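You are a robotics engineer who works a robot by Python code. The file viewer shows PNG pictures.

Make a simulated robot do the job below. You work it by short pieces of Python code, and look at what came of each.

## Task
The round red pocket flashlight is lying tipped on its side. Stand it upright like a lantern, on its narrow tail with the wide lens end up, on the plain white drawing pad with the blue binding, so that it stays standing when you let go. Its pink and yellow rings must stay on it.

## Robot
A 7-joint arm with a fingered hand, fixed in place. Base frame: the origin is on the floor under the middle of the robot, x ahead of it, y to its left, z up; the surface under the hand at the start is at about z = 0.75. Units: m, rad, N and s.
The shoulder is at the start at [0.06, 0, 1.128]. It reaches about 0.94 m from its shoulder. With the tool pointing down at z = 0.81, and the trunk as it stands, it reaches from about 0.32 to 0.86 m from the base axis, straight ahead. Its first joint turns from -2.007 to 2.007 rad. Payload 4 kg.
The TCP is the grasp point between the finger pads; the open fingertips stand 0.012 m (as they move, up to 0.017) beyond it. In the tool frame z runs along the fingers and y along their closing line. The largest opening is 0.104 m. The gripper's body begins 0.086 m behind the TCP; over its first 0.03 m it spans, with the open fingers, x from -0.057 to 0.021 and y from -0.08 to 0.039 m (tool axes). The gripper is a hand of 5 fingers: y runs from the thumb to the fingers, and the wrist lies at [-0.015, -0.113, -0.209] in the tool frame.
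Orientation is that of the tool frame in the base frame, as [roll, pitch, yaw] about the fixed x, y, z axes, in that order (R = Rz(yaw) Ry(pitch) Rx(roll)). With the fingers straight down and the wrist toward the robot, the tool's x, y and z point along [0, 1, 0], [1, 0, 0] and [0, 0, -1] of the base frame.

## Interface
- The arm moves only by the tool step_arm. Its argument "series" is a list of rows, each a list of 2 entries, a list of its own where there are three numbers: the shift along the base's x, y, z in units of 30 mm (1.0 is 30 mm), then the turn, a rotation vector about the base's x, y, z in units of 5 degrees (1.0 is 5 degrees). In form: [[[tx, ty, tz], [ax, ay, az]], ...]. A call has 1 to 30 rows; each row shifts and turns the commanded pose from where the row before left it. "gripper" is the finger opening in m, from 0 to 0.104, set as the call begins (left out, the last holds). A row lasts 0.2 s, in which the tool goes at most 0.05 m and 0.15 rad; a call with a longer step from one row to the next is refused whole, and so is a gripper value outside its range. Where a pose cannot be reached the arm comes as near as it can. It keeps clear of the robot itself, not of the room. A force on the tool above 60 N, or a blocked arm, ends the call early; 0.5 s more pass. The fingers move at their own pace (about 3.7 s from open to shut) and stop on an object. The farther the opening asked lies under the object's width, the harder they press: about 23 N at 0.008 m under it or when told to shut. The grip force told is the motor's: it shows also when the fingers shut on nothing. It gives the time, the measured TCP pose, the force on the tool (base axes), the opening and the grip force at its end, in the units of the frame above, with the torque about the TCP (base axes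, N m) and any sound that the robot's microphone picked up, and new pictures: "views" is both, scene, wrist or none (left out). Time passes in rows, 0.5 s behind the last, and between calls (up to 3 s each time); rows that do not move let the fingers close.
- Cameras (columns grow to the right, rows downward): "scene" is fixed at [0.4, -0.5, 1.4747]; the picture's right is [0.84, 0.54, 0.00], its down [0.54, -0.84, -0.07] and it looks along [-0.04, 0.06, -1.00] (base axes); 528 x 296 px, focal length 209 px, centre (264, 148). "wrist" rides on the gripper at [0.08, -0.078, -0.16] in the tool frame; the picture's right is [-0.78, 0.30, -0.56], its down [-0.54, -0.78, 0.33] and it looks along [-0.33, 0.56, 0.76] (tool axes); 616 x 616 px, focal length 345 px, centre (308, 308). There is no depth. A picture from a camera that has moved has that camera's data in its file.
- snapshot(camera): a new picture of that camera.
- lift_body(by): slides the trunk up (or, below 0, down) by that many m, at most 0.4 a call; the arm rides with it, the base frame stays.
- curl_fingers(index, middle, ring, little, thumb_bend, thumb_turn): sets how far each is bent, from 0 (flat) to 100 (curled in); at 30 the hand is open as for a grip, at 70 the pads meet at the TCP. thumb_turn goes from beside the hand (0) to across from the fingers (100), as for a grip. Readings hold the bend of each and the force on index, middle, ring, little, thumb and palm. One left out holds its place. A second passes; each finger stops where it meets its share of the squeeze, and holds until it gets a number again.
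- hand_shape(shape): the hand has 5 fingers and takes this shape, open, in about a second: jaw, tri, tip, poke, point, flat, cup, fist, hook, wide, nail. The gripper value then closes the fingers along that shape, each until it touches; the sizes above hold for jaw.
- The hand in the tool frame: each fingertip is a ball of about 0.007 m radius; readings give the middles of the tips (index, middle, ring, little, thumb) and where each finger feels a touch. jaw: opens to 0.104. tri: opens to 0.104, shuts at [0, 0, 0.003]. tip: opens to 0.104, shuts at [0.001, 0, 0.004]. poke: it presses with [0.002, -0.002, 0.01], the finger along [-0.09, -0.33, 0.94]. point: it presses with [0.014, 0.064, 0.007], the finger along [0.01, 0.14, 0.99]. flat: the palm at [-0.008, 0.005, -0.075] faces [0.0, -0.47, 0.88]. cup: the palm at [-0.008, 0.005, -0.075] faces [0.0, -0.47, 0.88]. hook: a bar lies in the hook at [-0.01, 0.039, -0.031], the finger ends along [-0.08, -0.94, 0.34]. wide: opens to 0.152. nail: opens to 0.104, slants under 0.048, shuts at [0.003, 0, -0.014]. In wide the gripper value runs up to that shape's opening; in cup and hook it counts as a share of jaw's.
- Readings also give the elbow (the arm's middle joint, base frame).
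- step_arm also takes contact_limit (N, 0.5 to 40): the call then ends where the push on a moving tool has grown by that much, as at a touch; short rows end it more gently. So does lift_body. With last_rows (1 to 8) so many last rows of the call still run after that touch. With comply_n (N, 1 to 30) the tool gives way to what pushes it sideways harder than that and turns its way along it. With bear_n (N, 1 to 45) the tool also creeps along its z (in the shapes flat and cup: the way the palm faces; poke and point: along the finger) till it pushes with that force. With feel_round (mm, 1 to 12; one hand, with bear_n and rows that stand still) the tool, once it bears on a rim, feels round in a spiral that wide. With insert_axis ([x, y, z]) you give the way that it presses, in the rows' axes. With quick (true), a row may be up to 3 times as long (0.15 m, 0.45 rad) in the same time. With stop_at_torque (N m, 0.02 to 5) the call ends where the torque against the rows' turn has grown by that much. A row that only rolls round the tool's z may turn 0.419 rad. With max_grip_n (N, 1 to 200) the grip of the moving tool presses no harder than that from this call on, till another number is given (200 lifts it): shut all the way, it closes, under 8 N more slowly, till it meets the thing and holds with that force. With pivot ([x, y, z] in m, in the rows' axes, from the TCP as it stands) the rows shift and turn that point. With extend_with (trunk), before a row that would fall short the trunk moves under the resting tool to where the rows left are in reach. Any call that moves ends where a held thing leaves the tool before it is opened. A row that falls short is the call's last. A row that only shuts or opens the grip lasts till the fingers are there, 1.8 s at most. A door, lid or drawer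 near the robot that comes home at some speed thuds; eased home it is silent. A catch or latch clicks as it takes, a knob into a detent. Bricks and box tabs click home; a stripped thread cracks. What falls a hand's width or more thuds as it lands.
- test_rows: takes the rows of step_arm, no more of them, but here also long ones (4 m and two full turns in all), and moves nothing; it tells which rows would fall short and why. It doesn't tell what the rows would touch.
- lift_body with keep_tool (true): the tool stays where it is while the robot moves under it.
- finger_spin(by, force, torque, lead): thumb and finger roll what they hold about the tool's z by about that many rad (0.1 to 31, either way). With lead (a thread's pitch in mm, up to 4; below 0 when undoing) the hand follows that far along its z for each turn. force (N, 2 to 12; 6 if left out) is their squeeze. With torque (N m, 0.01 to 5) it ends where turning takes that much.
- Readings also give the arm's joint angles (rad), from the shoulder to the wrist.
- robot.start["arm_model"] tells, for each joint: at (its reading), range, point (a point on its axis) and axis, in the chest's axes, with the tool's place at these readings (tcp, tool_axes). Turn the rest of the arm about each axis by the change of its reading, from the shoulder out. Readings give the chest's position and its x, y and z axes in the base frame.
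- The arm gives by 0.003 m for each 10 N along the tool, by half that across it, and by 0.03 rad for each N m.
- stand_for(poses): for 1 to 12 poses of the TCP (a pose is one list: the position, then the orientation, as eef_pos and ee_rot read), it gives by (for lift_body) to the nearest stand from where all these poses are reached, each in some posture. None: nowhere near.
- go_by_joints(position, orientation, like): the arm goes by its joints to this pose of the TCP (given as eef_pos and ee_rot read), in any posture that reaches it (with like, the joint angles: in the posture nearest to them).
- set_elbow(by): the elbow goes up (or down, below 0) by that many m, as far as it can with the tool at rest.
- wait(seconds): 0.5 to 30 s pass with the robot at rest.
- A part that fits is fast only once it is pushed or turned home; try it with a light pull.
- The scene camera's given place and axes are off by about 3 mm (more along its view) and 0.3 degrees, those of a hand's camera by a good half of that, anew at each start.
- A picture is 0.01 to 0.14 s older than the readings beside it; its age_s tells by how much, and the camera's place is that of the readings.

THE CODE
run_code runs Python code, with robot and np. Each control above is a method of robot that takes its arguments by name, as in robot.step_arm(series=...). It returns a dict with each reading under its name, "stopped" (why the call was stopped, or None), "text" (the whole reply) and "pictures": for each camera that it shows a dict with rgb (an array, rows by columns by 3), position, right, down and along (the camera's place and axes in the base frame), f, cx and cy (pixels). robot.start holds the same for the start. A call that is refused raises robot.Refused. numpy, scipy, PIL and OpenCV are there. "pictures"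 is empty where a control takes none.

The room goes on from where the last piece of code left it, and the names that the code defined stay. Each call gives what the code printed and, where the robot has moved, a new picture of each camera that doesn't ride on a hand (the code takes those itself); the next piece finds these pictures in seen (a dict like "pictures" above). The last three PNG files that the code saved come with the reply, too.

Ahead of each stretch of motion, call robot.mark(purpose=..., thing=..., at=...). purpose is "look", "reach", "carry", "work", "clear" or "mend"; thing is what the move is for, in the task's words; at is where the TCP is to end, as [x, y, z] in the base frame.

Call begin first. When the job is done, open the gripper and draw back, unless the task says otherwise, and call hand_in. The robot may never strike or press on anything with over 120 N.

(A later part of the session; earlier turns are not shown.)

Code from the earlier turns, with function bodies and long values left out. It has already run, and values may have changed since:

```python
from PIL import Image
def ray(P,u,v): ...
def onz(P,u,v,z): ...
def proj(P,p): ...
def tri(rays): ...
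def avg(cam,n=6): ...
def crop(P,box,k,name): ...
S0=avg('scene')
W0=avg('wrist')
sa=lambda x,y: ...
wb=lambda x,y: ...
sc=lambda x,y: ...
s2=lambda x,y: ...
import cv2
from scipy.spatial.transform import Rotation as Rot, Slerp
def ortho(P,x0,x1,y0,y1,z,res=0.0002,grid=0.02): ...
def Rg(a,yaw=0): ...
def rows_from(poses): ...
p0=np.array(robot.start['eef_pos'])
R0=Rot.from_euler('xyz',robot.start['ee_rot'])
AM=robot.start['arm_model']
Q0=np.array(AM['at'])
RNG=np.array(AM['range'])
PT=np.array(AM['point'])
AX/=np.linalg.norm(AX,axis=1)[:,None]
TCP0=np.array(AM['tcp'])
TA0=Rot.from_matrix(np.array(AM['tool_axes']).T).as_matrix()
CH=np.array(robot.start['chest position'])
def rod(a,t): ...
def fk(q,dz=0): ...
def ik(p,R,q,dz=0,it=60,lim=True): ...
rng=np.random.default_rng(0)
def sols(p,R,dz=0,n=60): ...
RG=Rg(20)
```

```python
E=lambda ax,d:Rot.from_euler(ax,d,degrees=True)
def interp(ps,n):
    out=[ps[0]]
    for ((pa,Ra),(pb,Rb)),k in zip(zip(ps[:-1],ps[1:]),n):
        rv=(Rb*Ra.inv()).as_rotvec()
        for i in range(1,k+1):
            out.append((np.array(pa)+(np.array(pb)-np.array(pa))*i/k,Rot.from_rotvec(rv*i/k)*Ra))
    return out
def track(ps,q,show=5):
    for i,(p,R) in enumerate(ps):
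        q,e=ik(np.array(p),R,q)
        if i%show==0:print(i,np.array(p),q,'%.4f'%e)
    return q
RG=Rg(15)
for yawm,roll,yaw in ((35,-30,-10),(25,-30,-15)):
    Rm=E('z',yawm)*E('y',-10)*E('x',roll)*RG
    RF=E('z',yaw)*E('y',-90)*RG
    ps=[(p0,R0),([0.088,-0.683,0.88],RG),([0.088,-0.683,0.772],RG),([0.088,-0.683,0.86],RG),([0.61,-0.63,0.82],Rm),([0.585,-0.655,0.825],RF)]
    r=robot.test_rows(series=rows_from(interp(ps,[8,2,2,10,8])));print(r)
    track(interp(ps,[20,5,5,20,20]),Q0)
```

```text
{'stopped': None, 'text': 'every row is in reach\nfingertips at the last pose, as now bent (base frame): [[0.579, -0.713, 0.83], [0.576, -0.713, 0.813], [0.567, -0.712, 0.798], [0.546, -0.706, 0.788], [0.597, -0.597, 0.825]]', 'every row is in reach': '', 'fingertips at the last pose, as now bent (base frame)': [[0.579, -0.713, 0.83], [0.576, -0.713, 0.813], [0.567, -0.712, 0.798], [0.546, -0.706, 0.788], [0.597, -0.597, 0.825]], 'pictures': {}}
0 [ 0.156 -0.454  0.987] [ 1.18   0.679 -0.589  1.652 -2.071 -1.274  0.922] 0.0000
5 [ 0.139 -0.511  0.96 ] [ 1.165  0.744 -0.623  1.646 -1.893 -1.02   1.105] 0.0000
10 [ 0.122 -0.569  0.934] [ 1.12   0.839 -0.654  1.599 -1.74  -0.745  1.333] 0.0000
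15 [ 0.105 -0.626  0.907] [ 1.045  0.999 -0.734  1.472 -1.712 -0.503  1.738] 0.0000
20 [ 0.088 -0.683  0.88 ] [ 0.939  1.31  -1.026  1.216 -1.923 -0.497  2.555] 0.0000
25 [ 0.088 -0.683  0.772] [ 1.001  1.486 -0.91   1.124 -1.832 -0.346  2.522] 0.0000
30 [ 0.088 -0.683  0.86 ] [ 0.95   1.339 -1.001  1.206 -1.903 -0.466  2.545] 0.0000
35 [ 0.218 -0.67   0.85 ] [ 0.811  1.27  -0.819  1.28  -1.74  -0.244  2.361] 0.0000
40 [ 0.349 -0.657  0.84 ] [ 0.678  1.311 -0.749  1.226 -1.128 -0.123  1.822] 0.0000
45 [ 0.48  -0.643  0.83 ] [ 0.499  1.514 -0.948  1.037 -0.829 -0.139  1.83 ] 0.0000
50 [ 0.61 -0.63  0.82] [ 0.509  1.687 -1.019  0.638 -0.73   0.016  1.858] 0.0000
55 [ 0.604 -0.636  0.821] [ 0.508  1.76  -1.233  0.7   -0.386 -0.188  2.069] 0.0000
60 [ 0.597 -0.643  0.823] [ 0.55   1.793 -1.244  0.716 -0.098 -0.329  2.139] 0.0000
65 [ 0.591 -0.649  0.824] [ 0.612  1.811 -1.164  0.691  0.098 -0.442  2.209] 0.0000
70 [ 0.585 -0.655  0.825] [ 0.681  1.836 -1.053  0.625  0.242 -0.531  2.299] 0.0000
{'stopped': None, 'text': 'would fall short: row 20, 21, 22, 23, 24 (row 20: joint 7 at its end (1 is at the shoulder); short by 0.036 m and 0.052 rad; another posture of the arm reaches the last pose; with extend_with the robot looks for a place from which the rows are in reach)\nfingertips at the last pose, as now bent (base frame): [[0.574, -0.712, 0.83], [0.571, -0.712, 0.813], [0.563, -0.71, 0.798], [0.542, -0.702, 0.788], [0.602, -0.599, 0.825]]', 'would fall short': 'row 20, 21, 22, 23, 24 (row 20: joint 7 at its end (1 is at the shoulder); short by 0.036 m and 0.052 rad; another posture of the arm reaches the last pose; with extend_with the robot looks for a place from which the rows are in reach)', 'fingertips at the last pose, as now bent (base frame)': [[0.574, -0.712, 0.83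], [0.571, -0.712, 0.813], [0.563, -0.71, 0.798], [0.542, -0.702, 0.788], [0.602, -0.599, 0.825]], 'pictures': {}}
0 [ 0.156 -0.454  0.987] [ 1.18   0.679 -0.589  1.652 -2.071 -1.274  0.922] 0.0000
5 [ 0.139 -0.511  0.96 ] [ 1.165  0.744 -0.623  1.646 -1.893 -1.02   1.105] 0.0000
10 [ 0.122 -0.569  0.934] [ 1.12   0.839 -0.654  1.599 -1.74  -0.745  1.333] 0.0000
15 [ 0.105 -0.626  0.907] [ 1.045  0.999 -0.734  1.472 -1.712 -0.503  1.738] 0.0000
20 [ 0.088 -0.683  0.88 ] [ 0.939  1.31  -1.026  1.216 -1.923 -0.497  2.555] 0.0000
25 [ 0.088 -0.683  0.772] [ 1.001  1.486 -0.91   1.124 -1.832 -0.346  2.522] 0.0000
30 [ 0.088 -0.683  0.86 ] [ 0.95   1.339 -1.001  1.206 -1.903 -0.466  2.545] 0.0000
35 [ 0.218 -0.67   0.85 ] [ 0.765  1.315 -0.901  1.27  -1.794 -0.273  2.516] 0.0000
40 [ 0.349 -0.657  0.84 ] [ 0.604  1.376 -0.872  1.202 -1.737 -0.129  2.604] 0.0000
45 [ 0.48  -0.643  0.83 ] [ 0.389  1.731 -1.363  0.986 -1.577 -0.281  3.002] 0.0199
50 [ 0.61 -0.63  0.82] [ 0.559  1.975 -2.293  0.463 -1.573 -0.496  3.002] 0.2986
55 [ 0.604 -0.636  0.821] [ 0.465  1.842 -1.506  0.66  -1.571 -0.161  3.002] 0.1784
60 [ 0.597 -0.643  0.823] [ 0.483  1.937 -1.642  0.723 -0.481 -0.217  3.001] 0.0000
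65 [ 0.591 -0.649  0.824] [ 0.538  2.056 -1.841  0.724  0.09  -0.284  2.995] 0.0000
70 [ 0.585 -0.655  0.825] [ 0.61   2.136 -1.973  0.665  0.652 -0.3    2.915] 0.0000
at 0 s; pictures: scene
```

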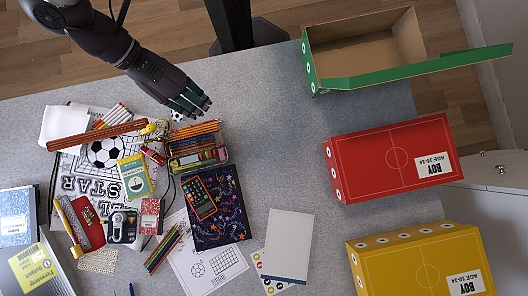

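```python
RG=Rg(15)
def ease(t): return t*t*(3-2*t)
def seg(pa,Ra,pb,Rb,n,mid=None):
    pa=np.array(pa,float);pb=np.array(pb,float);rv=(Rb*Ra.inv()).as_rotvec();out=[]
    m=(pa+pb)/2 if mid is None else np.array(mid)
    for i in range(n+1):
        s=ease(i/n);out.append(((1-s)**2*pa+2*s*(1-s)*m+s*s*pb,Rot.from_rotvec(rv*s)*Ra))
    return out
PRE=np.array([0.088,-0.683,0.875])
robot.mark(purpose='reach',thing='red pocket flashlight',at=[0.088,-0.683,0.772])
r=robot.hand_shape(shape='tri');print(r['text'])
path=seg(p0,R0,PRE,RG,18,mid=[0.11,-0.62,0.97])
r=robot.step_arm(series=rows_from(path),gripper=0.046,views='wrist');print(r['text'])
CMD=path[-1];r1=r
W1=avg('wrist');S1=avg('scene')
Image.fromarray(W1['rgb']).resize((1232,1232),Image.LANCZOS).save('w.png')
```

```text
time: 0.9
eef_pos: [0.1551, -0.4542, 0.9877]
ee_rot: [-3.14, -0.003, 1.571]
contact_force: [-0.3, -0.4, -0.2]
moment: [0.01, -0.02, 0.0]
width: 0.1022
grip_force: 0.1
shape: tri
bend: [31.0, 30.0, 92.0, 92.0, 30.0, 97.0]
finger forces: [0.0, 0.0, 0.1, 0.0, 0.1, 0.0]
fingertips: [[0.008, 0.0579, 0.0028], [-0.0095, 0.0589, 0.0042], [-0.0256, -0.0079, -0.0496], [-0.0369, -0.0098, -0.0548], [0.0004, -0.0594, 0.0021]]
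joint angles: [1.183, 0.679, -0.59, 1.649, -2.07, -1.278, 0.92]
elbow: [0.1424, -0.2003, 1.4001]
trunk travel left (down, up): [-0.708, 0.282]
chest position: [-0.0006, -0.0017, 1.1279]
chest axes: [[1.0, 0.0, -0.0002], [0.0, 1.0, 0.001], [0.0002, -0.001, 1.0]]
time: 6.0
eef_pos: [0.088, -0.6839, 0.8751]
ee_rot: [-3.139, 0.267, -0.002]
contact_force: [0.1, 0.0, -0.5]
moment: [0.02, -0.03, -0.04]
width: 0.046
grip_force: 0.0
shape: tri
bend: [52.0, 52.0, 95.0, 96.0, 51.0, 100.0]
finger forces: [0.1, 0.1, 0.0, 0.0, 0.0, 0.0]
fingertips: [[0.0077, 0.0301, 0.0037], [-0.0092, 0.0304, 0.0032], [-0.0251, -0.0072, -0.0555], [-0.0359, -0.0089, -0.0618], [0.0005, -0.0315, 0.0027]]
joint angles: [0.937, 1.323, -1.038, 1.211, -1.904, -0.503, 2.552]
elbow: [0.2614, -0.2726, 1.2135]
joints allow a turn about the tool's z of: [0.175, -1.571]
trunk travel left (down, up): [-0.708, 0.282]
chest position: [-0.0001, -0.0022, 1.1275]
chest axes: [[1.0, 0.0, -0.0007], [0.0, 1.0, 0.0015], [0.0007, -0.0015, 1.0]]
at 6 s; pictures: scene, w.png
```

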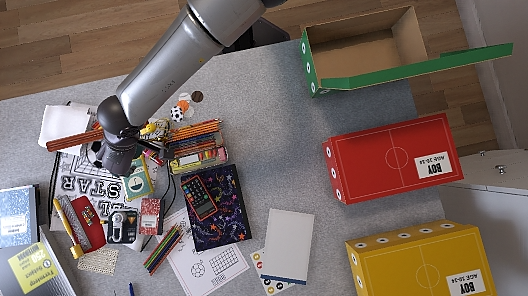

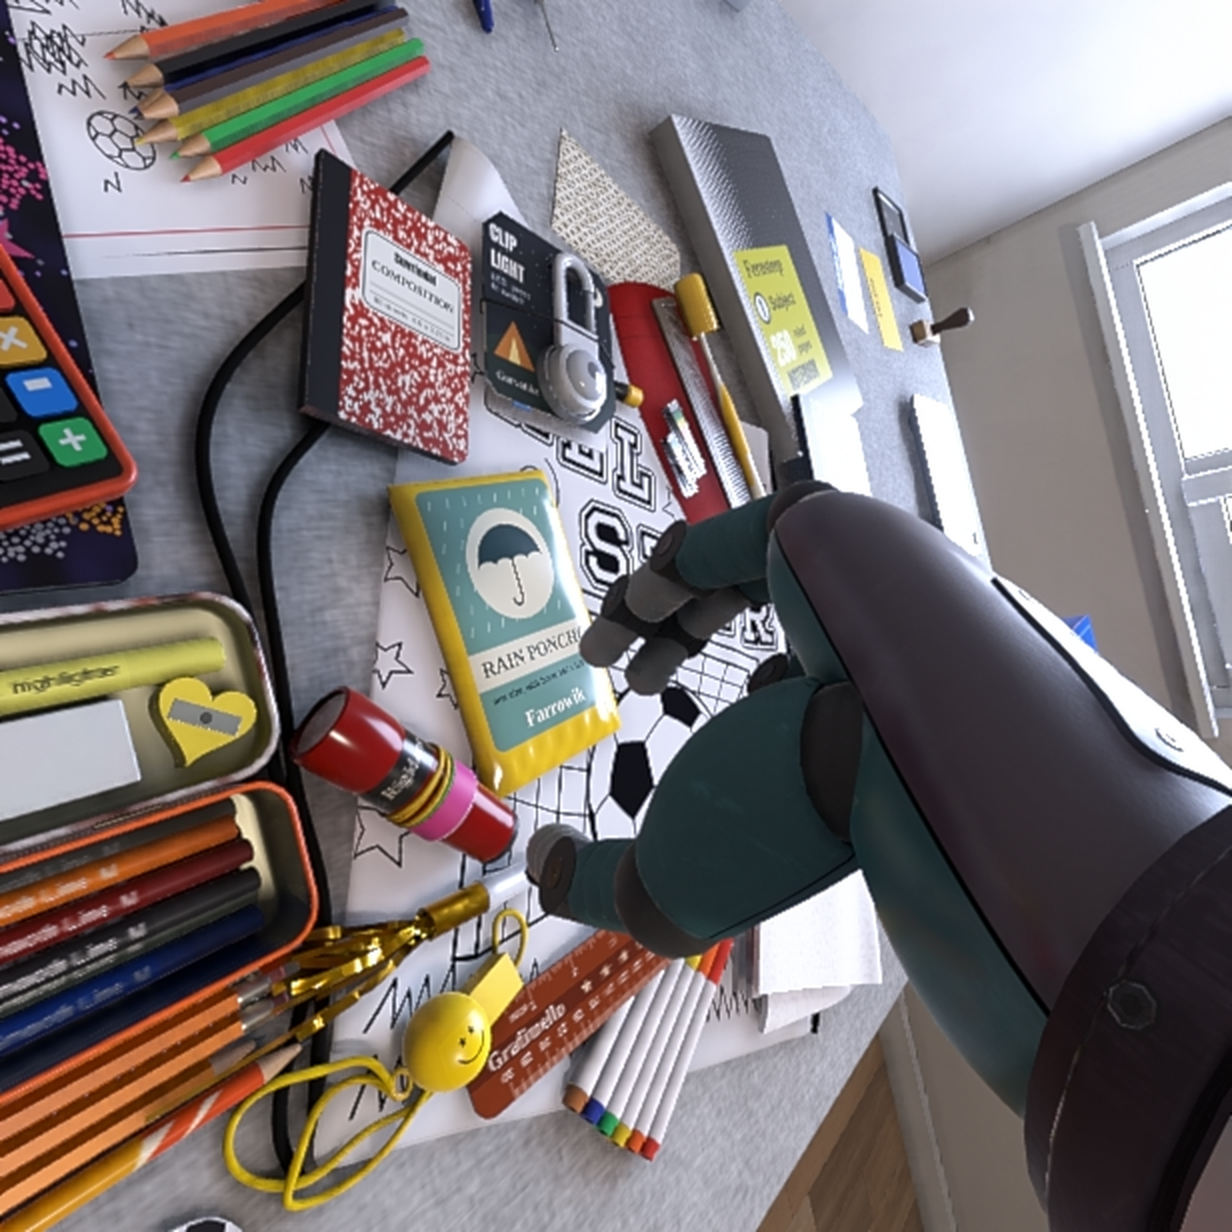

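```python
crop(W1,(135,325,275,445),9,'a.png')
for k,v in W1.items():
    if k!='rgb': print(k,v)
o0=ortho(W0,-0.02,0.28,-0.88,-0.52,0.755,0.0004,0);o1=ortho(W1,-0.02,0.28,-0.88,-0.52,0.755,0.0004,0)
Image.fromarray(np.hstack([o0,o1])).save('b.png')
im=cv2.resize(W1['rgb'],None,fx=4,fy=4,interpolation=cv2.INTER_CUBIC)
Rt=Rot.from_euler('xyz',r1['ee_rot'])
for t in r1['fingertips']:
    p=np.array(r1['eef_pos'])+Rt.apply(t);uv=proj(W1,p)*4;d=(p-W1['position'])@W1['along']
    cv2.circle(im,tuple(int(x) for x in uv),int(0.007/d*W1['f']*4),(0,255,0),1)
Image.fromarray(im[1000:1900,900:1700]).save('c.png')
```

```text
position [ 0.21  -0.606  1.01 ]
right [-0.605 -0.298  0.739]
down [-0.602  0.778 -0.179]
along [-0.522 -0.553 -0.65 ]
f 344.9
cx 308.0
cy 308.0
age_s 0.047
at 6 s; pictures: a.png, b.png, c.png
```

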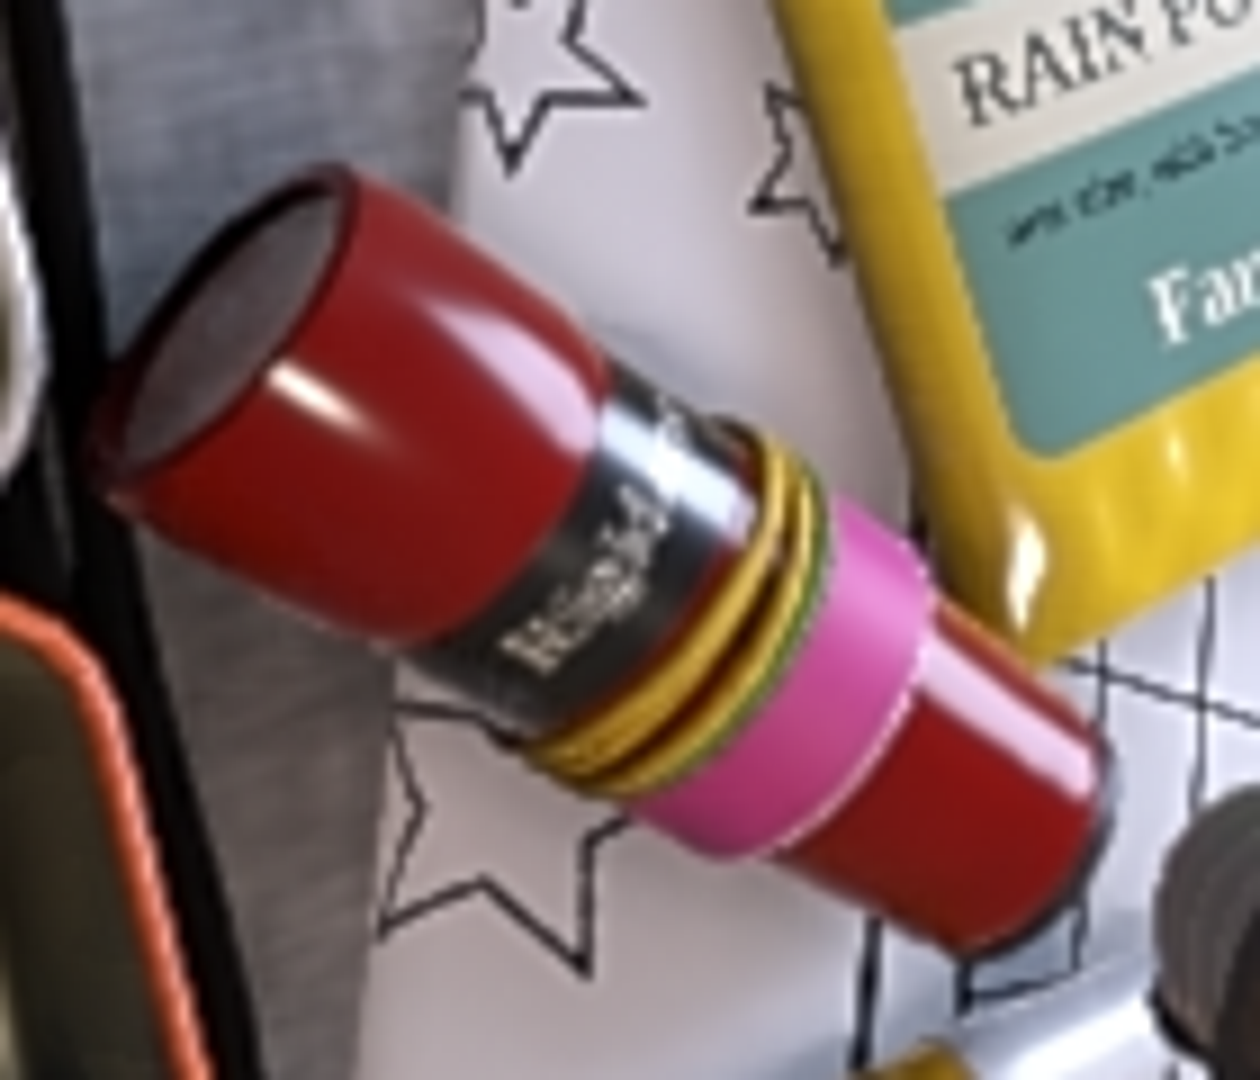

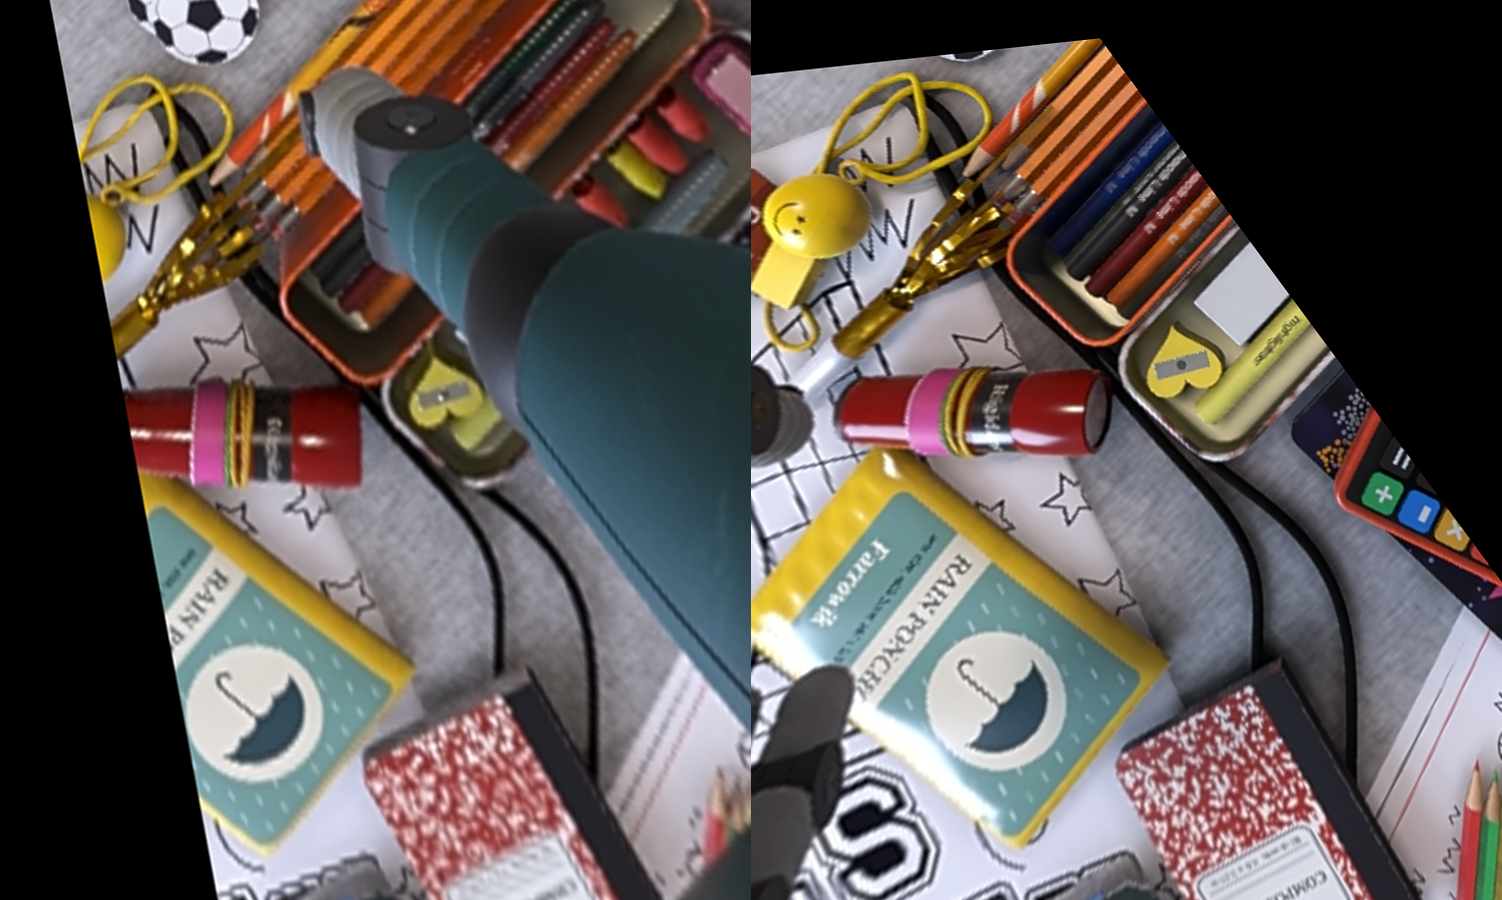

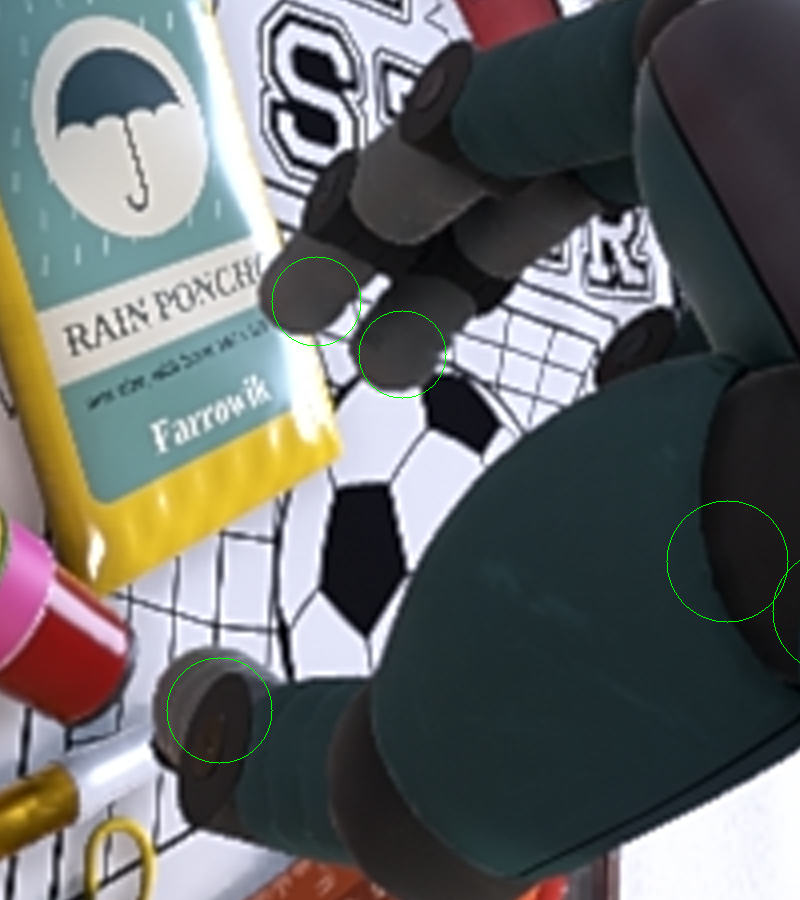

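```python
from scipy.optimize import least_squares
def match(PA,PB,x,y,z,h=0.012,s=0.008,res=0.0002):
    A=ortho(PA,x-h,x+h,y-h,y+h,z,res,0);B=ortho(PB,x-h-s,x+h+s,y-h-s,y+h+s,z,res,0)
    A=cv2.GaussianBlur(A,(0,0),3)
    m=cv2.matchTemplate(B,A,cv2.TM_CCOEFF_NORMED);_,sc_,_,l=cv2.minMaxLoc(m)
    dx=l[0]*res-s;dy=s-l[1]*res
    return proj(PA,[x,y,z]),proj(PB,[x+dx,y+dy,z]),sc_,dx,dy
feats=[((392,660),0.754,0.009),((402,570),0.754,0.008),((380,845),0.754,0.007),((510,560),0.764,0.02),((206,718),0.765,0.012),((412,288),0.762,0.02),((400,410),0.762,0.015),((395,1005),0.754,0.008),((285,1190),0.757,0.008),((515,345),0.758,0.012),((420,495),0.764,0.008),((285,1060),0.755,0.007),((503,745),0.764,0.007)]
obs=[]
for (u,v),z,h in feats:
    p=onz(W1,u/2,v/2,z);a,b,c,dx,dy=match(W1,W0,*p,h=h)
    a2,b2,c2,dx2,dy2=match(W1,S0,*p,h=max(h,0.014),s=0.012)
    print(p,'%.2f %.4f %.4f'%(c,dx,dy),tri([ray(W1,*a),ray(W0,*b)])[0],'| %.2f %.4f %.4f'%(c2,dx2,dy2))
    if c>0.7: obs.append((p,a,b,b2 if c2>0.7 else None))
def adj(P,x):
    M=np.array([P['right'],P['down'],P['along']]).T;M=Rot.from_matrix(M).as_matrix()
    Q=dict(P);Q['position']=np.array(P['position'])+M@x[:3];M2=M@Rot.from_rotvec(x[3:6]).as_matrix()
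    Q['right'],Q['down'],Q['along']=M2.T;return Q
tips3=[np.array(r1['eef_pos'])+Rt.apply(r1['fingertips'][i]) for i in (0,1,4)]
tipuv=[((900+305)/4,(1000+290)/4),((900+395)/4,(1000+345)/4),((900+208)/4,(1000+702)/4)]
def res(x):
    A=adj(W1,x[:6]);B=adj(adj(W0,x[:6]),x[12:18]);C=adj(S0,x[6:12]);o=[x[:3]/0.0018,x[3:6]/0.003,x[6:9]/np.array([.003,.003,.005]),x[9:12]/0.005,x[12:15]/0.0007,x[15:18]/0.002]
    for i,(p,a,b,c) in enumerate(obs):
        q=x[18+3*i:21+3*i];o+= [(proj(A,q)-a)/0.5,(proj(B,q)-b)/0.5]
        if c is not None:o.append((proj(C,q)-c)/0.3)
    for t,uv in zip(tips3,tipuv):o.append((proj(A,t)-uv)/1.0)
    return np.concatenate(o)
sol=least_squares(res,np.r_[np.zeros(18),np.concatenate([o[0] for o in obs])],loss='soft_l1')
np.set_printoptions(precision=4)
print(sol.cost,sol.x[:18].reshape(3,6));print(sol.x[18:].reshape(-1,3))
XW=sol.x[:6];XS=sol.x[6:12];W1c=adj(W1,XW);W0c=adj(adj(W0,XW),sol.x[12:18]);S0c=adj(S0,XS)
```

```text
[ 0.106 -0.722  0.754] 0.89 -0.0024 -0.0018 [ 0.104 -0.724  0.752] | 0.71 -0.0064 -0.0024
[ 0.123 -0.758  0.754] 0.86 -0.0030 -0.0012 [ 0.121 -0.761  0.75 ] | 0.65 -0.0068 -0.0022
[ 0.072 -0.657  0.754] 0.96 -0.0030 -0.0014 [ 0.07  -0.659  0.752] | 0.79 -0.0060 -0.0040
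[ 0.085 -0.794  0.764] 0.98 -0.0012 -0.0022 [ 0.084 -0.795  0.764] | 0.94 -0.0066 -0.0016
[ 0.154 -0.663  0.765] 0.90 0.0012 -0.0064 [ 0.155 -0.663  0.773] | 0.77 -0.0082 -0.0032
[ 0.192 -0.871  0.762] 0.94 -0.0024 -0.0018 [ 0.191 -0.878  0.757] | 0.86 -0.0076 -0.0014
[ 0.164 -0.814  0.762] 0.91 -0.0028 -0.0016 [ 0.162 -0.819  0.758] | 0.57 -0.0070 -0.0024
[ 0.036 -0.611  0.754] 0.85 -0.0012 -0.0026 [ 0.036 -0.612  0.755] | 0.61 -0.0054 -0.0048
[ 0.049 -0.554  0.757] 0.77 -0.0010 -0.0016 [ 0.048 -0.554  0.758] | 0.37 -0.0062 -0.0050
[ 0.137 -0.905  0.758] 0.99 -0.0004 -0.0024 [ 0.137 -0.906  0.758] | 0.95 -0.0072 0.0016
[ 0.137 -0.786  0.764] 0.81 -0.0034 -0.0014 [ 0.135 -0.791  0.759] | 0.76 -0.0064 -0.0032
[ 0.068 -0.585  0.755] 0.91 -0.0010 -0.0040 [ 0.069 -0.586  0.758] | 0.69 -0.0062 -0.0044
[ 0.046 -0.716  0.764] 0.79 0.0010 -0.0014 [ 0.047 -0.715  0.766] | 0.91 -0.0076 -0.0036
9.279616050048116 [[ 0.0015  0.0018  0.0023  0.0007 -0.0003  0.0005]
 [ 0.001  -0.0001  0.0022  0.0002  0.0034  0.0005]
 [-0.0001 -0.0003  0.0001  0.0017 -0.001  -0.0005]]
[[ 0.105  -0.7201  0.758 ]
 [ 0.1208 -0.7561  0.7567]
 [ 0.0711 -0.6573  0.7566]
 [ 0.085  -0.7891  0.77  ]
 [ 0.1542 -0.6608  0.7773]
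 [ 0.1891 -0.8657  0.7668]
 [ 0.1616 -0.8109  0.7654]
 [ 0.0373 -0.6112  0.7592]
 [ 0.049  -0.5552  0.7612]
 [ 0.1372 -0.8943  0.767 ]
 [ 0.1347 -0.7848  0.7659]
 [ 0.0693 -0.5864  0.7616]
 [ 0.0486 -0.7123  0.7717]]
at 6 s; pictures: none, as the robot has not moved
```

```python
wa=lambda x,y:(135+x/9,325+y/9)
def linedist(o,d,c,a):
    n=np.cross(d,a);return abs((c-o)@n)/np.linalg.norm(n)
def circ(c,a,r,n=90):
    a=a/np.linalg.norm(a);u=np.cross(a,[0.1,0.9,0.3]);u/=np.linalg.norm(u);v=np.cross(a,u);t=np.linspace(0,2*np.pi,n)
    return c+r*(np.outer(np.cos(t),u)+np.outer(np.sin(t),v))
def projs(P,X):
    q=X-np.array(P['position']);z=q@np.array(P['along'])
    return np.c_[P['cx']+P['f']*(q@np.array(P['right']))/z,P['cy']+P['f']*(q@np.array(P['down']))/z]
def cdist(P,c,a,r,uv): return np.linalg.norm(projs(P,circ(c,a,r,2000))-uv,axis=1).min()
def fit(A,B):
    body=[ray(A,*wa(*p)) for p in [(410,665),(510,728),(785,862),(950,950),(620,362),(700,420),(945,602),(1095,725)]]+[ray(B,*wb(*p)) for p in [(360,1000),(408,800),(462,550),(492,445),(568,1060),(615,880),(672,630),(700,520)]]
    rim=[wa(*p) for p in [(358,190),(335,280),(275,368),(200,450),(120,495),(90,450),(325,162),(240,205),(160,295)]]
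    tail=[wa(*p) for p in [(1112,790),(1085,875),(1030,935),(980,960)]]
    def f(x):
        c=x[:3];a=np.array([1,x[3],x[4]]);a/=np.linalg.norm(a)
        o=[(linedist(o_,d,c,a)-x[5])/0.0007 for o_,d in body]
        o+=[cdist(A,c,a,x[6],uv) for uv in rim]+[cdist(B,c,a,x[6],wb(*p)) for p in [(600,222),(700,258),(750,282)]]
        o+=[cdist(A,c-a*x[7],a,x[5]-0.0005,uv) for uv in tail]
        return o
    s=least_squares(f,[0.122,-0.682,0.77,0,0,0.013,0.015,0.095],x_scale=[.001]*3+[.01]*2+[.001]*3,diff_step=1e-4);return s.x,s.cost
print(fit(W1,W0));x,c=fit(W1c,W0c);print(x,c)
HEAD=x[:3];AXS=np.array([1,x[3],x[4]]);AXS/=np.linalg.norm(AXS);RB,RH,L=x[5:8]
im=np.array(Image.fromarray(W1['rgb']).crop((135,325,275,445)).resize((1260,1080),Image.BICUBIC))
for s_,r_ in [(0,RH),(0.02,RH),(0.03,RB),(0.04,RB),(0.05,RB+.002),(0.06,RB+.002),(0.07,RB),(L,RB)]:
    uv=(projs(W1c,circ(HEAD-AXS*s_,AXS,r_))-[135,325])*9;cv2.polylines(im,[uv.astype(np.int32)],True,(0,255,0),1)
Image.fromarray(im).save('a.png')
Image.fromarray(np.hstack([ortho(P,0.02,0.16,-0.76,-0.60,0.781) for P in (W0c,W1c)])).save('b.png')
```

```text
(array([ 0.1241, -0.6802,  0.7709, -0.0164, -0.0075,  0.0132,  0.0155,  0.088 ]), np.float64(20.289491935720125))
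[ 0.1232 -0.6785  0.7752  0.0087  0.0481  0.0131  0.0143  0.0896] 12.092563579699995
at 6 s; pictures: a.png, b.png
```

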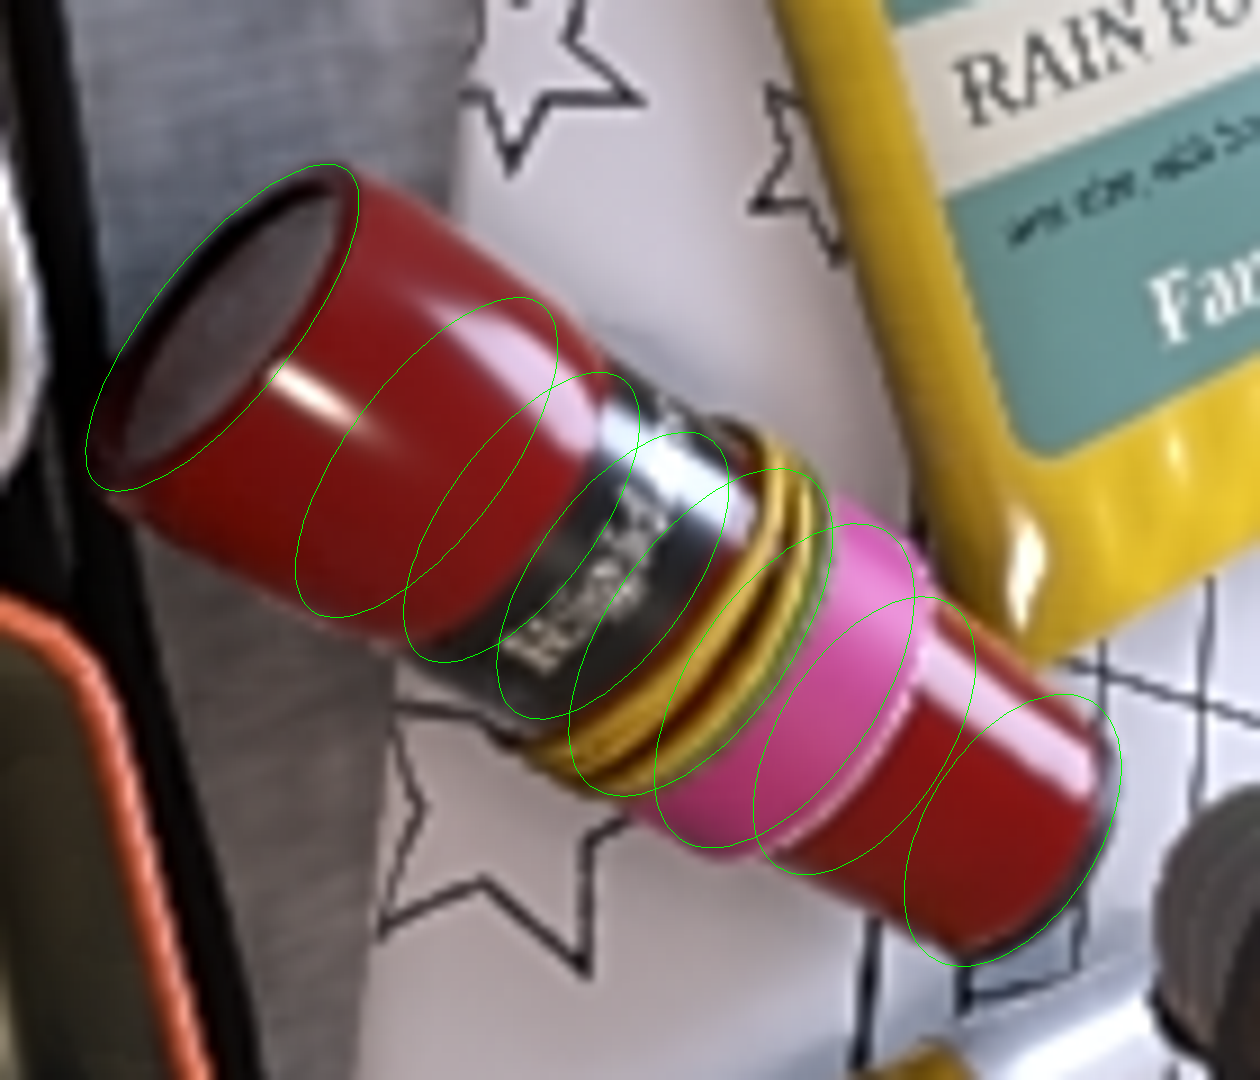

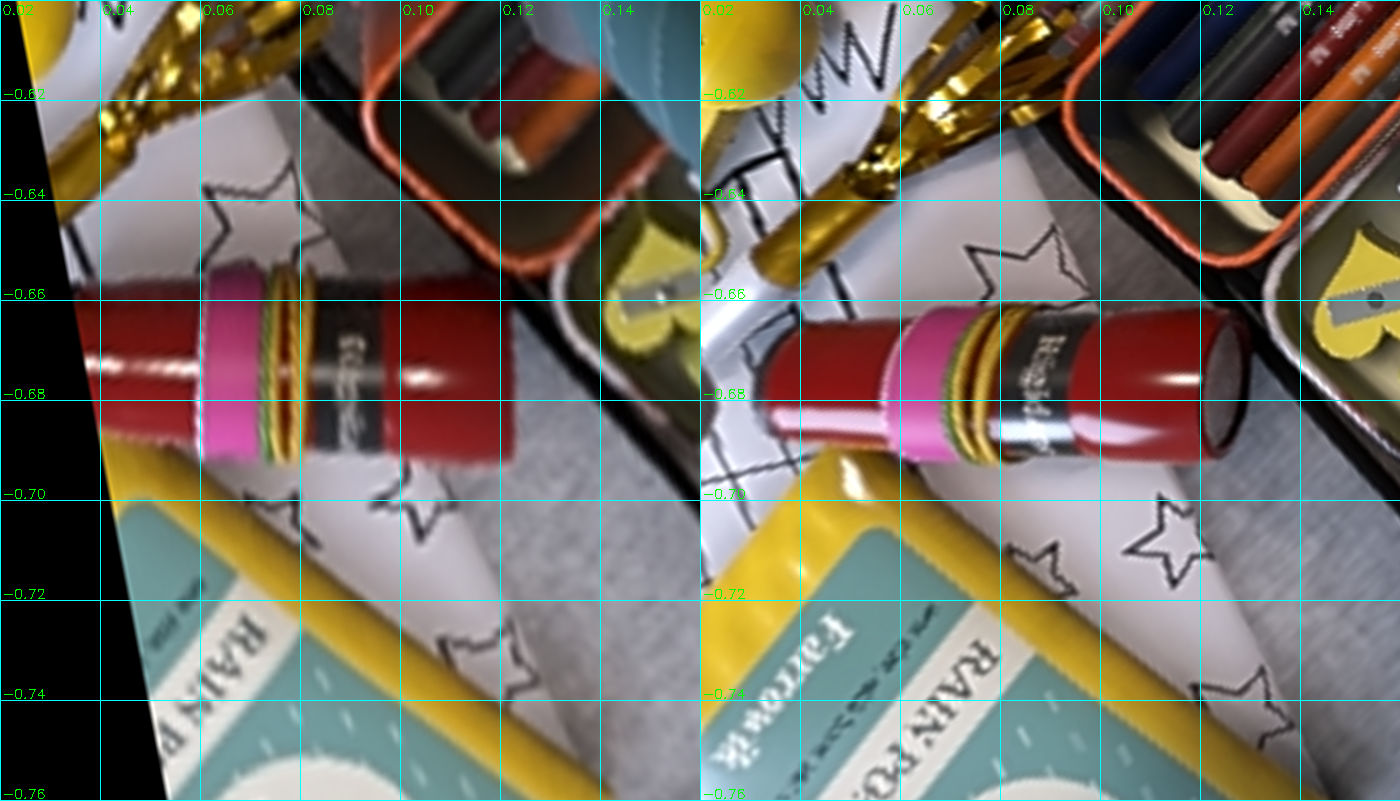

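```python
def go(p,R,n,mid=None,**kw):
    global CMD
    path=seg(CMD[0],CMD[1],p,R,n,mid)
    r=robot.step_arm(series=rows_from(path),**kw);CMD=path[-1]
    print('stopped:',r['stopped']);print(r['text']);return r
robot.mark(purpose='reach',thing='red pocket flashlight',at=[0.090,-0.680,0.773])
r2=go([0.090,-0.680,0.808],RG,6,gripper=0.040)
W2=avg('wrist');W2c=adj(W2,XW)
def overlay(P,H,a,box,k,name,extra=()):
    im=np.array(Image.fromarray(P['rgb']).crop(box).resize(((box[2]-box[0])*k,(box[3]-box[1])*k),Image.BICUBIC))
    for s_,r_ in [(0,0.015),(0.027,RB),(0.064,RB+.0025),(L,RB)]:
        uv=(projs(P,circ(H-a*s_,a,r_))-box[:2])*k;cv2.polylines(im,[uv.astype(np.int32)],True,(0,255,0),1)
    for c,r_ in extra:
        uv=(projs(P,circ(np.array(c),np.array([0,0,1.]),r_))-box[:2])*k;cv2.polylines(im,[uv.astype(np.int32)],True,(0,255,255),1)
    Image.fromarray(im).save(name)
Rt=Rot.from_euler('xyz',r2['ee_rot'])
ex=[(np.array(r2['eef_pos'])+Rt.apply(r2['fingertips'][i])-[0,0,0.035],0.007) for i in (0,1,4)]
print(ex)
overlay(W2c,HEAD,AXS,(160,280,360,480),6,'a.png',ex)
```

```text
stopped: None
time: 7.9
eef_pos: [0.0896, -0.6809, 0.8085]
ee_rot: [-3.139, 0.267, -0.002]
contact_force: [0.0, -0.4, 0.0]
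moment: [-0.01, 0.01, 0.01]
width: 0.04
grip_force: 0.1
shape: tri
bend: [55.0, 55.0, 95.0, 96.0, 55.0, 100.0]
finger forces: [0.0, 0.0, 0.0, 0.0, 0.0, 0.0]
fingertips: [[0.0078, 0.0274, 0.0036], [-0.0087, 0.0267, 0.0035], [-0.025, -0.0064, -0.056], [-0.0363, -0.009, -0.0606], [0.0003, -0.0281, 0.0027]]
joint angles: [0.969, 1.421, -0.953, 1.176, -1.847, -0.396, 2.522]
elbow: [0.256, -0.285, 1.1815]
joints allow a turn about the tool's z of: [0.175, -1.396]
trunk travel left (down, up): [-0.708, 0.282]
chest position: [0.0002, -0.0026, 1.1277]
chest axes: [[1.0, 0.0, -0.0007], [0.0, 1.0, 0.0016], [0.0007, -0.0016, 1.0]]
[(array([ 0.0961, -0.7083,  0.7679]), 0.007), (array([ 0.0802, -0.7076,  0.7724]), 0.007), (array([ 0.0893, -0.6528,  0.7709]), 0.007)]
at 8 s; pictures: scene, a.png
```

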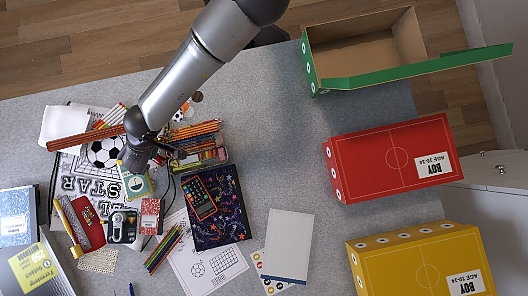

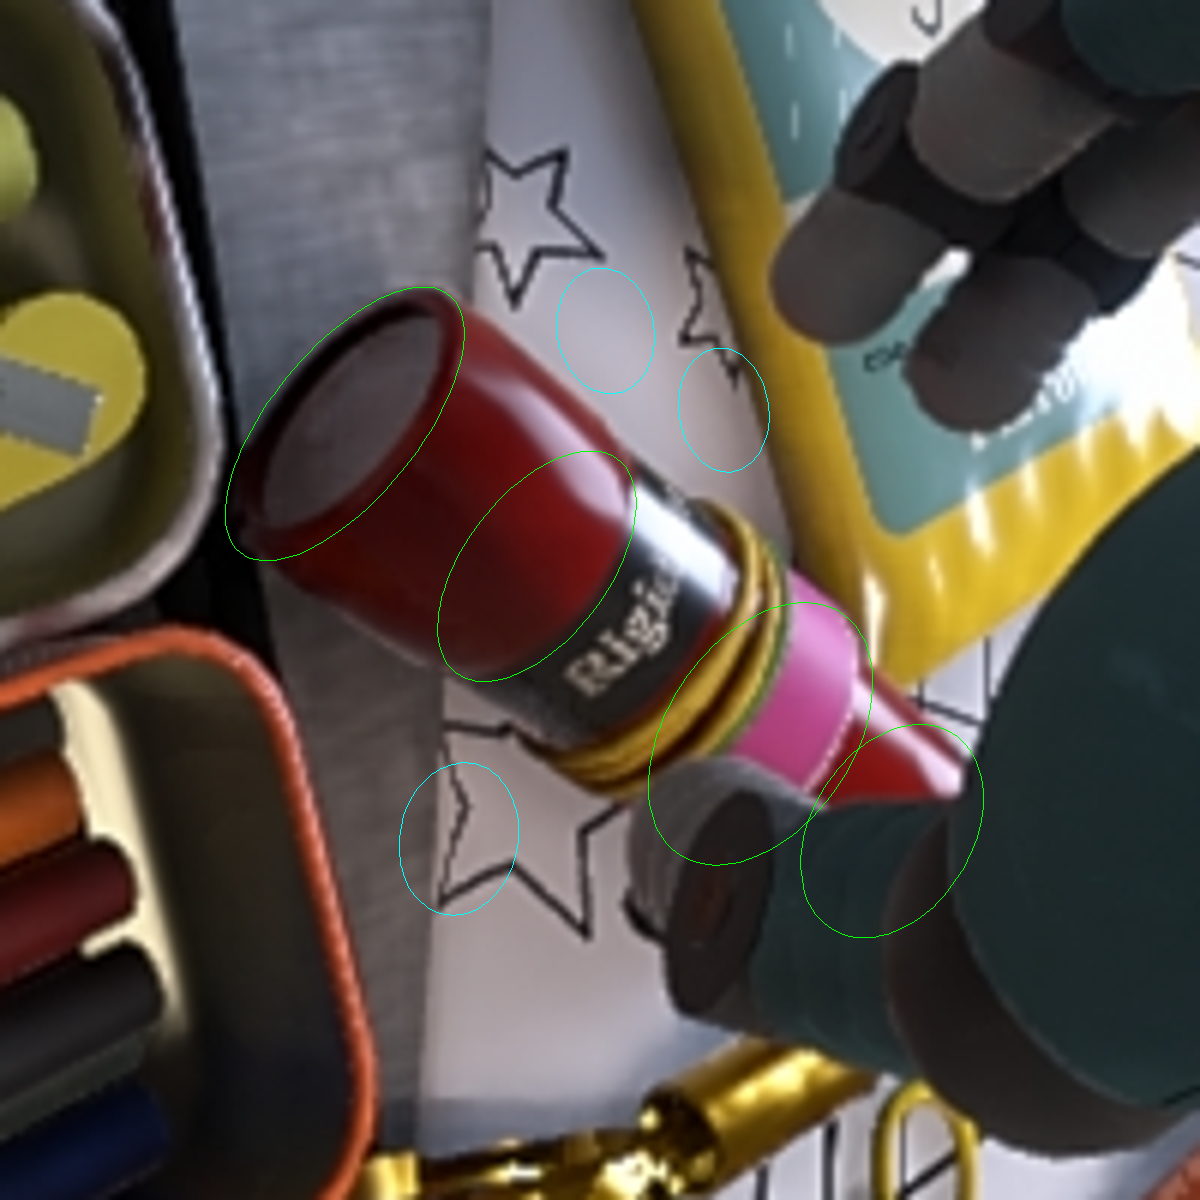

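```python
r3=go([0.091,-0.679,0.7735],RG,7,contact_limit=4)
if r3['stopped'] is None:
    Z=[[0,0,0],[0,0,0]]
    r4=robot.step_arm(series=[Z]*2,gripper=0.0,max_grip_n=14);print(r4['text'])
W3=avg('wrist');W3c=adj(W3,XW)
overlay(W3c,HEAD,AXS,(180,250,400,470),5,'a.png')
```

```text
stopped: None
time: 10.0
eef_pos: [0.0909, -0.6778, 0.7729]
ee_rot: [-3.137, 0.267, -0.001]
contact_force: [0.4, 0.3, 0.2]
moment: [-0.01, 0.01, 0.0]
width: 0.04
grip_force: 0.1
shape: tri
bend: [55.0, 55.0, 95.0, 96.0, 55.0, 100.0]
finger forces: [0.0, 0.1, 0.0, 0.0, 0.0, 0.0]
fingertips: [[0.0078, 0.0274, 0.0036], [-0.0087, 0.0267, 0.0035], [-0.025, -0.0064, -0.056], [-0.0363, -0.009, -0.0606], [0.0003, -0.0281, 0.0027]]
joint angles: [0.983, 1.48, -0.92, 1.15, -1.805, -0.349, 2.501]
elbow: [0.2533, -0.2884, 1.1577]
joints allow a turn about the tool's z of: [0.175, -1.396]
trunk travel left (down, up): [-0.708, 0.282]
chest position: [0.0002, -0.0026, 1.1277]
chest axes: [[1.0, 0.0, -0.0007], [0.0, 1.0, 0.0016], [0.0007, -0.0016, 1.0]]
time: 11.7
eef_pos: [0.0908, -0.6779, 0.7728]
ee_rot: [-3.137, 0.269, 0.001]
contact_force: [0.1, -0.5, 0.0]
mean force: [-0.1, -0.34, 0.19]
moment: [-0.02, -0.02, 0.04]
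width: 0.026
grip_force: 14.0
shape: tri
bend: [59.0, 60.0, 100.0, 100.0, 61.0, 100.0]
finger forces: [6.5, 5.2, 0.0, 0.1, 12.2, 0.0]
fingertips: [[0.0083, 0.0205, 0.0035], [-0.0082, 0.0206, 0.0034], [-0.0247, -0.0069, -0.0626], [-0.0359, -0.007, -0.0684], [0.0003, -0.0176, 0.0031]]
touch: [[0.0087, 0.0162, 0.0038], [-0.0109, 0.0158, 0.0046], -, -, [-0.0002, -0.0132, 0.003]]
joint angles: [0.983, 1.48, -0.92, 1.15, -1.803, -0.349, 2.501]
elbow: [0.2533, -0.2884, 1.1577]
joints allow a turn about the tool's z of: [0.175, -1.396]
trunk travel left (down, up): [-0.708, 0.282]
chest position: [0.0002, -0.0026, 1.1277]
chest axes: [[1.0, 0.0, -0.0007], [0.0, 1.0, 0.0016], [0.0007, -0.0016, 1.0]]
heard: pop
at 12 s; pictures: scene, a.png
```

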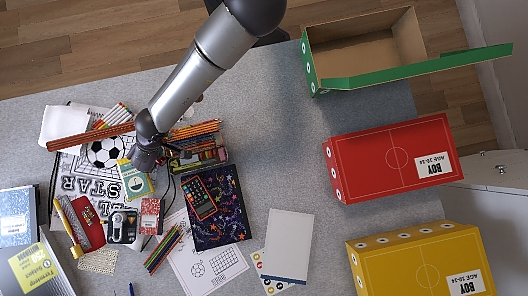

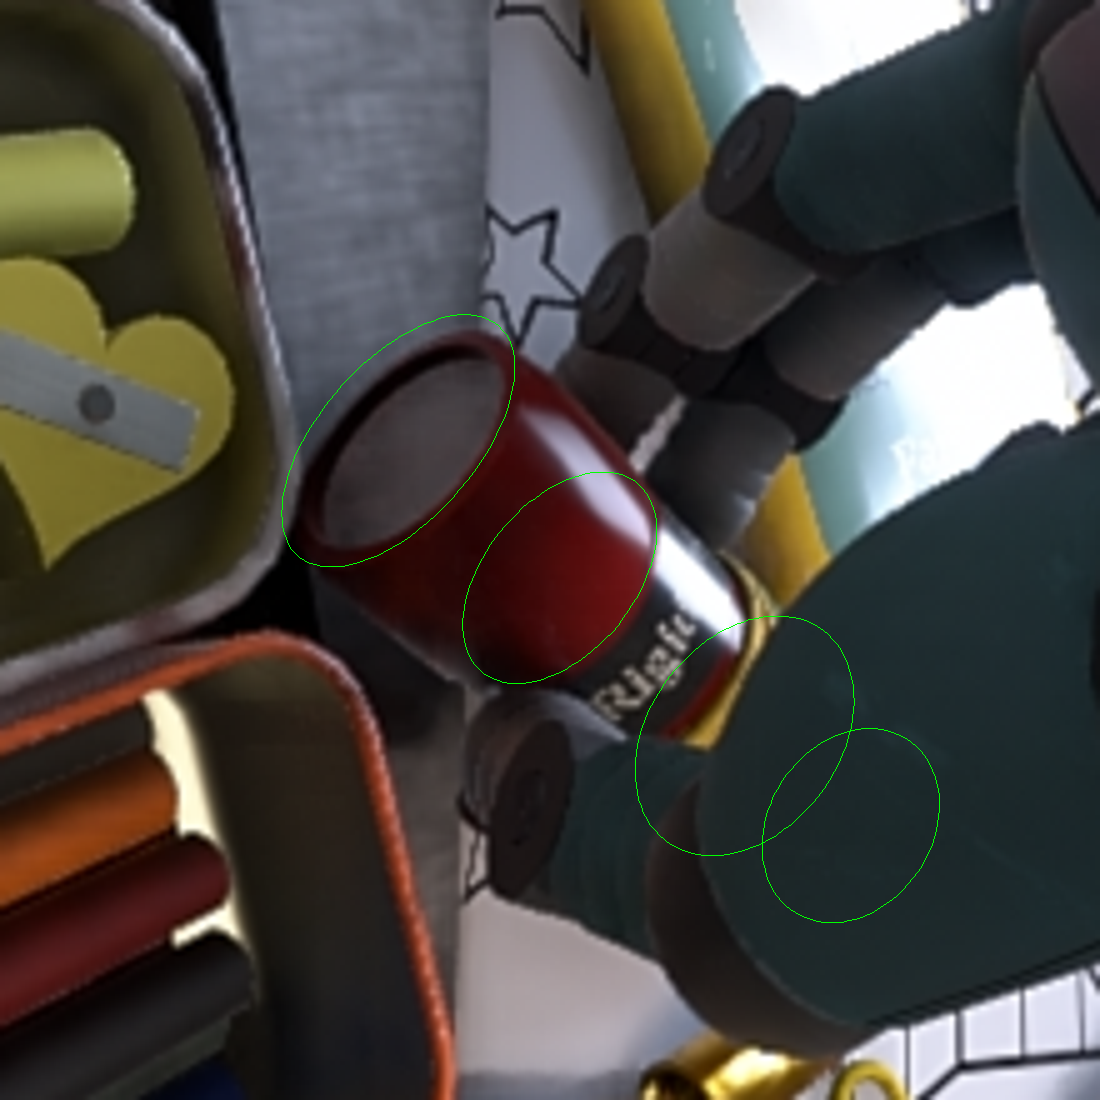

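```python
S3=avg('scene')
crop(S3,(125,130,185,180),18,'a.png')
def unroll(P,H,a,r,s0=-0.002,s1=0.08,res=0.0001):
    u=np.cross(a,[0,0,1.]);u/=np.linalg.norm(u);v=np.cross(u,a)
    ss=np.arange(s0,s1,res);th=np.linspace(-1.6,1.2,360)
    X=H[None,None]-ss[None,:,None]*a+r*(np.cos(th)[:,None,None]*v+np.sin(th)[:,None,None]*u)
    uv=projs(P,X.reshape(-1,3)).reshape(len(th),len(ss),2)-.5
    return cv2.remap(P['rgb'],uv[...,0].astype('f4'),uv[...,1].astype('f4'),cv2.INTER_CUBIC)
Image.fromarray(np.vstack([unroll(P,HEAD,AXS,RB) for P in (W1c,W2c,W3c)])).save('b.png')
crop(W3,(270,320,370,420),10,'c.png')
```

```text
at 12 s; pictures: a.png, b.png, c.png
```

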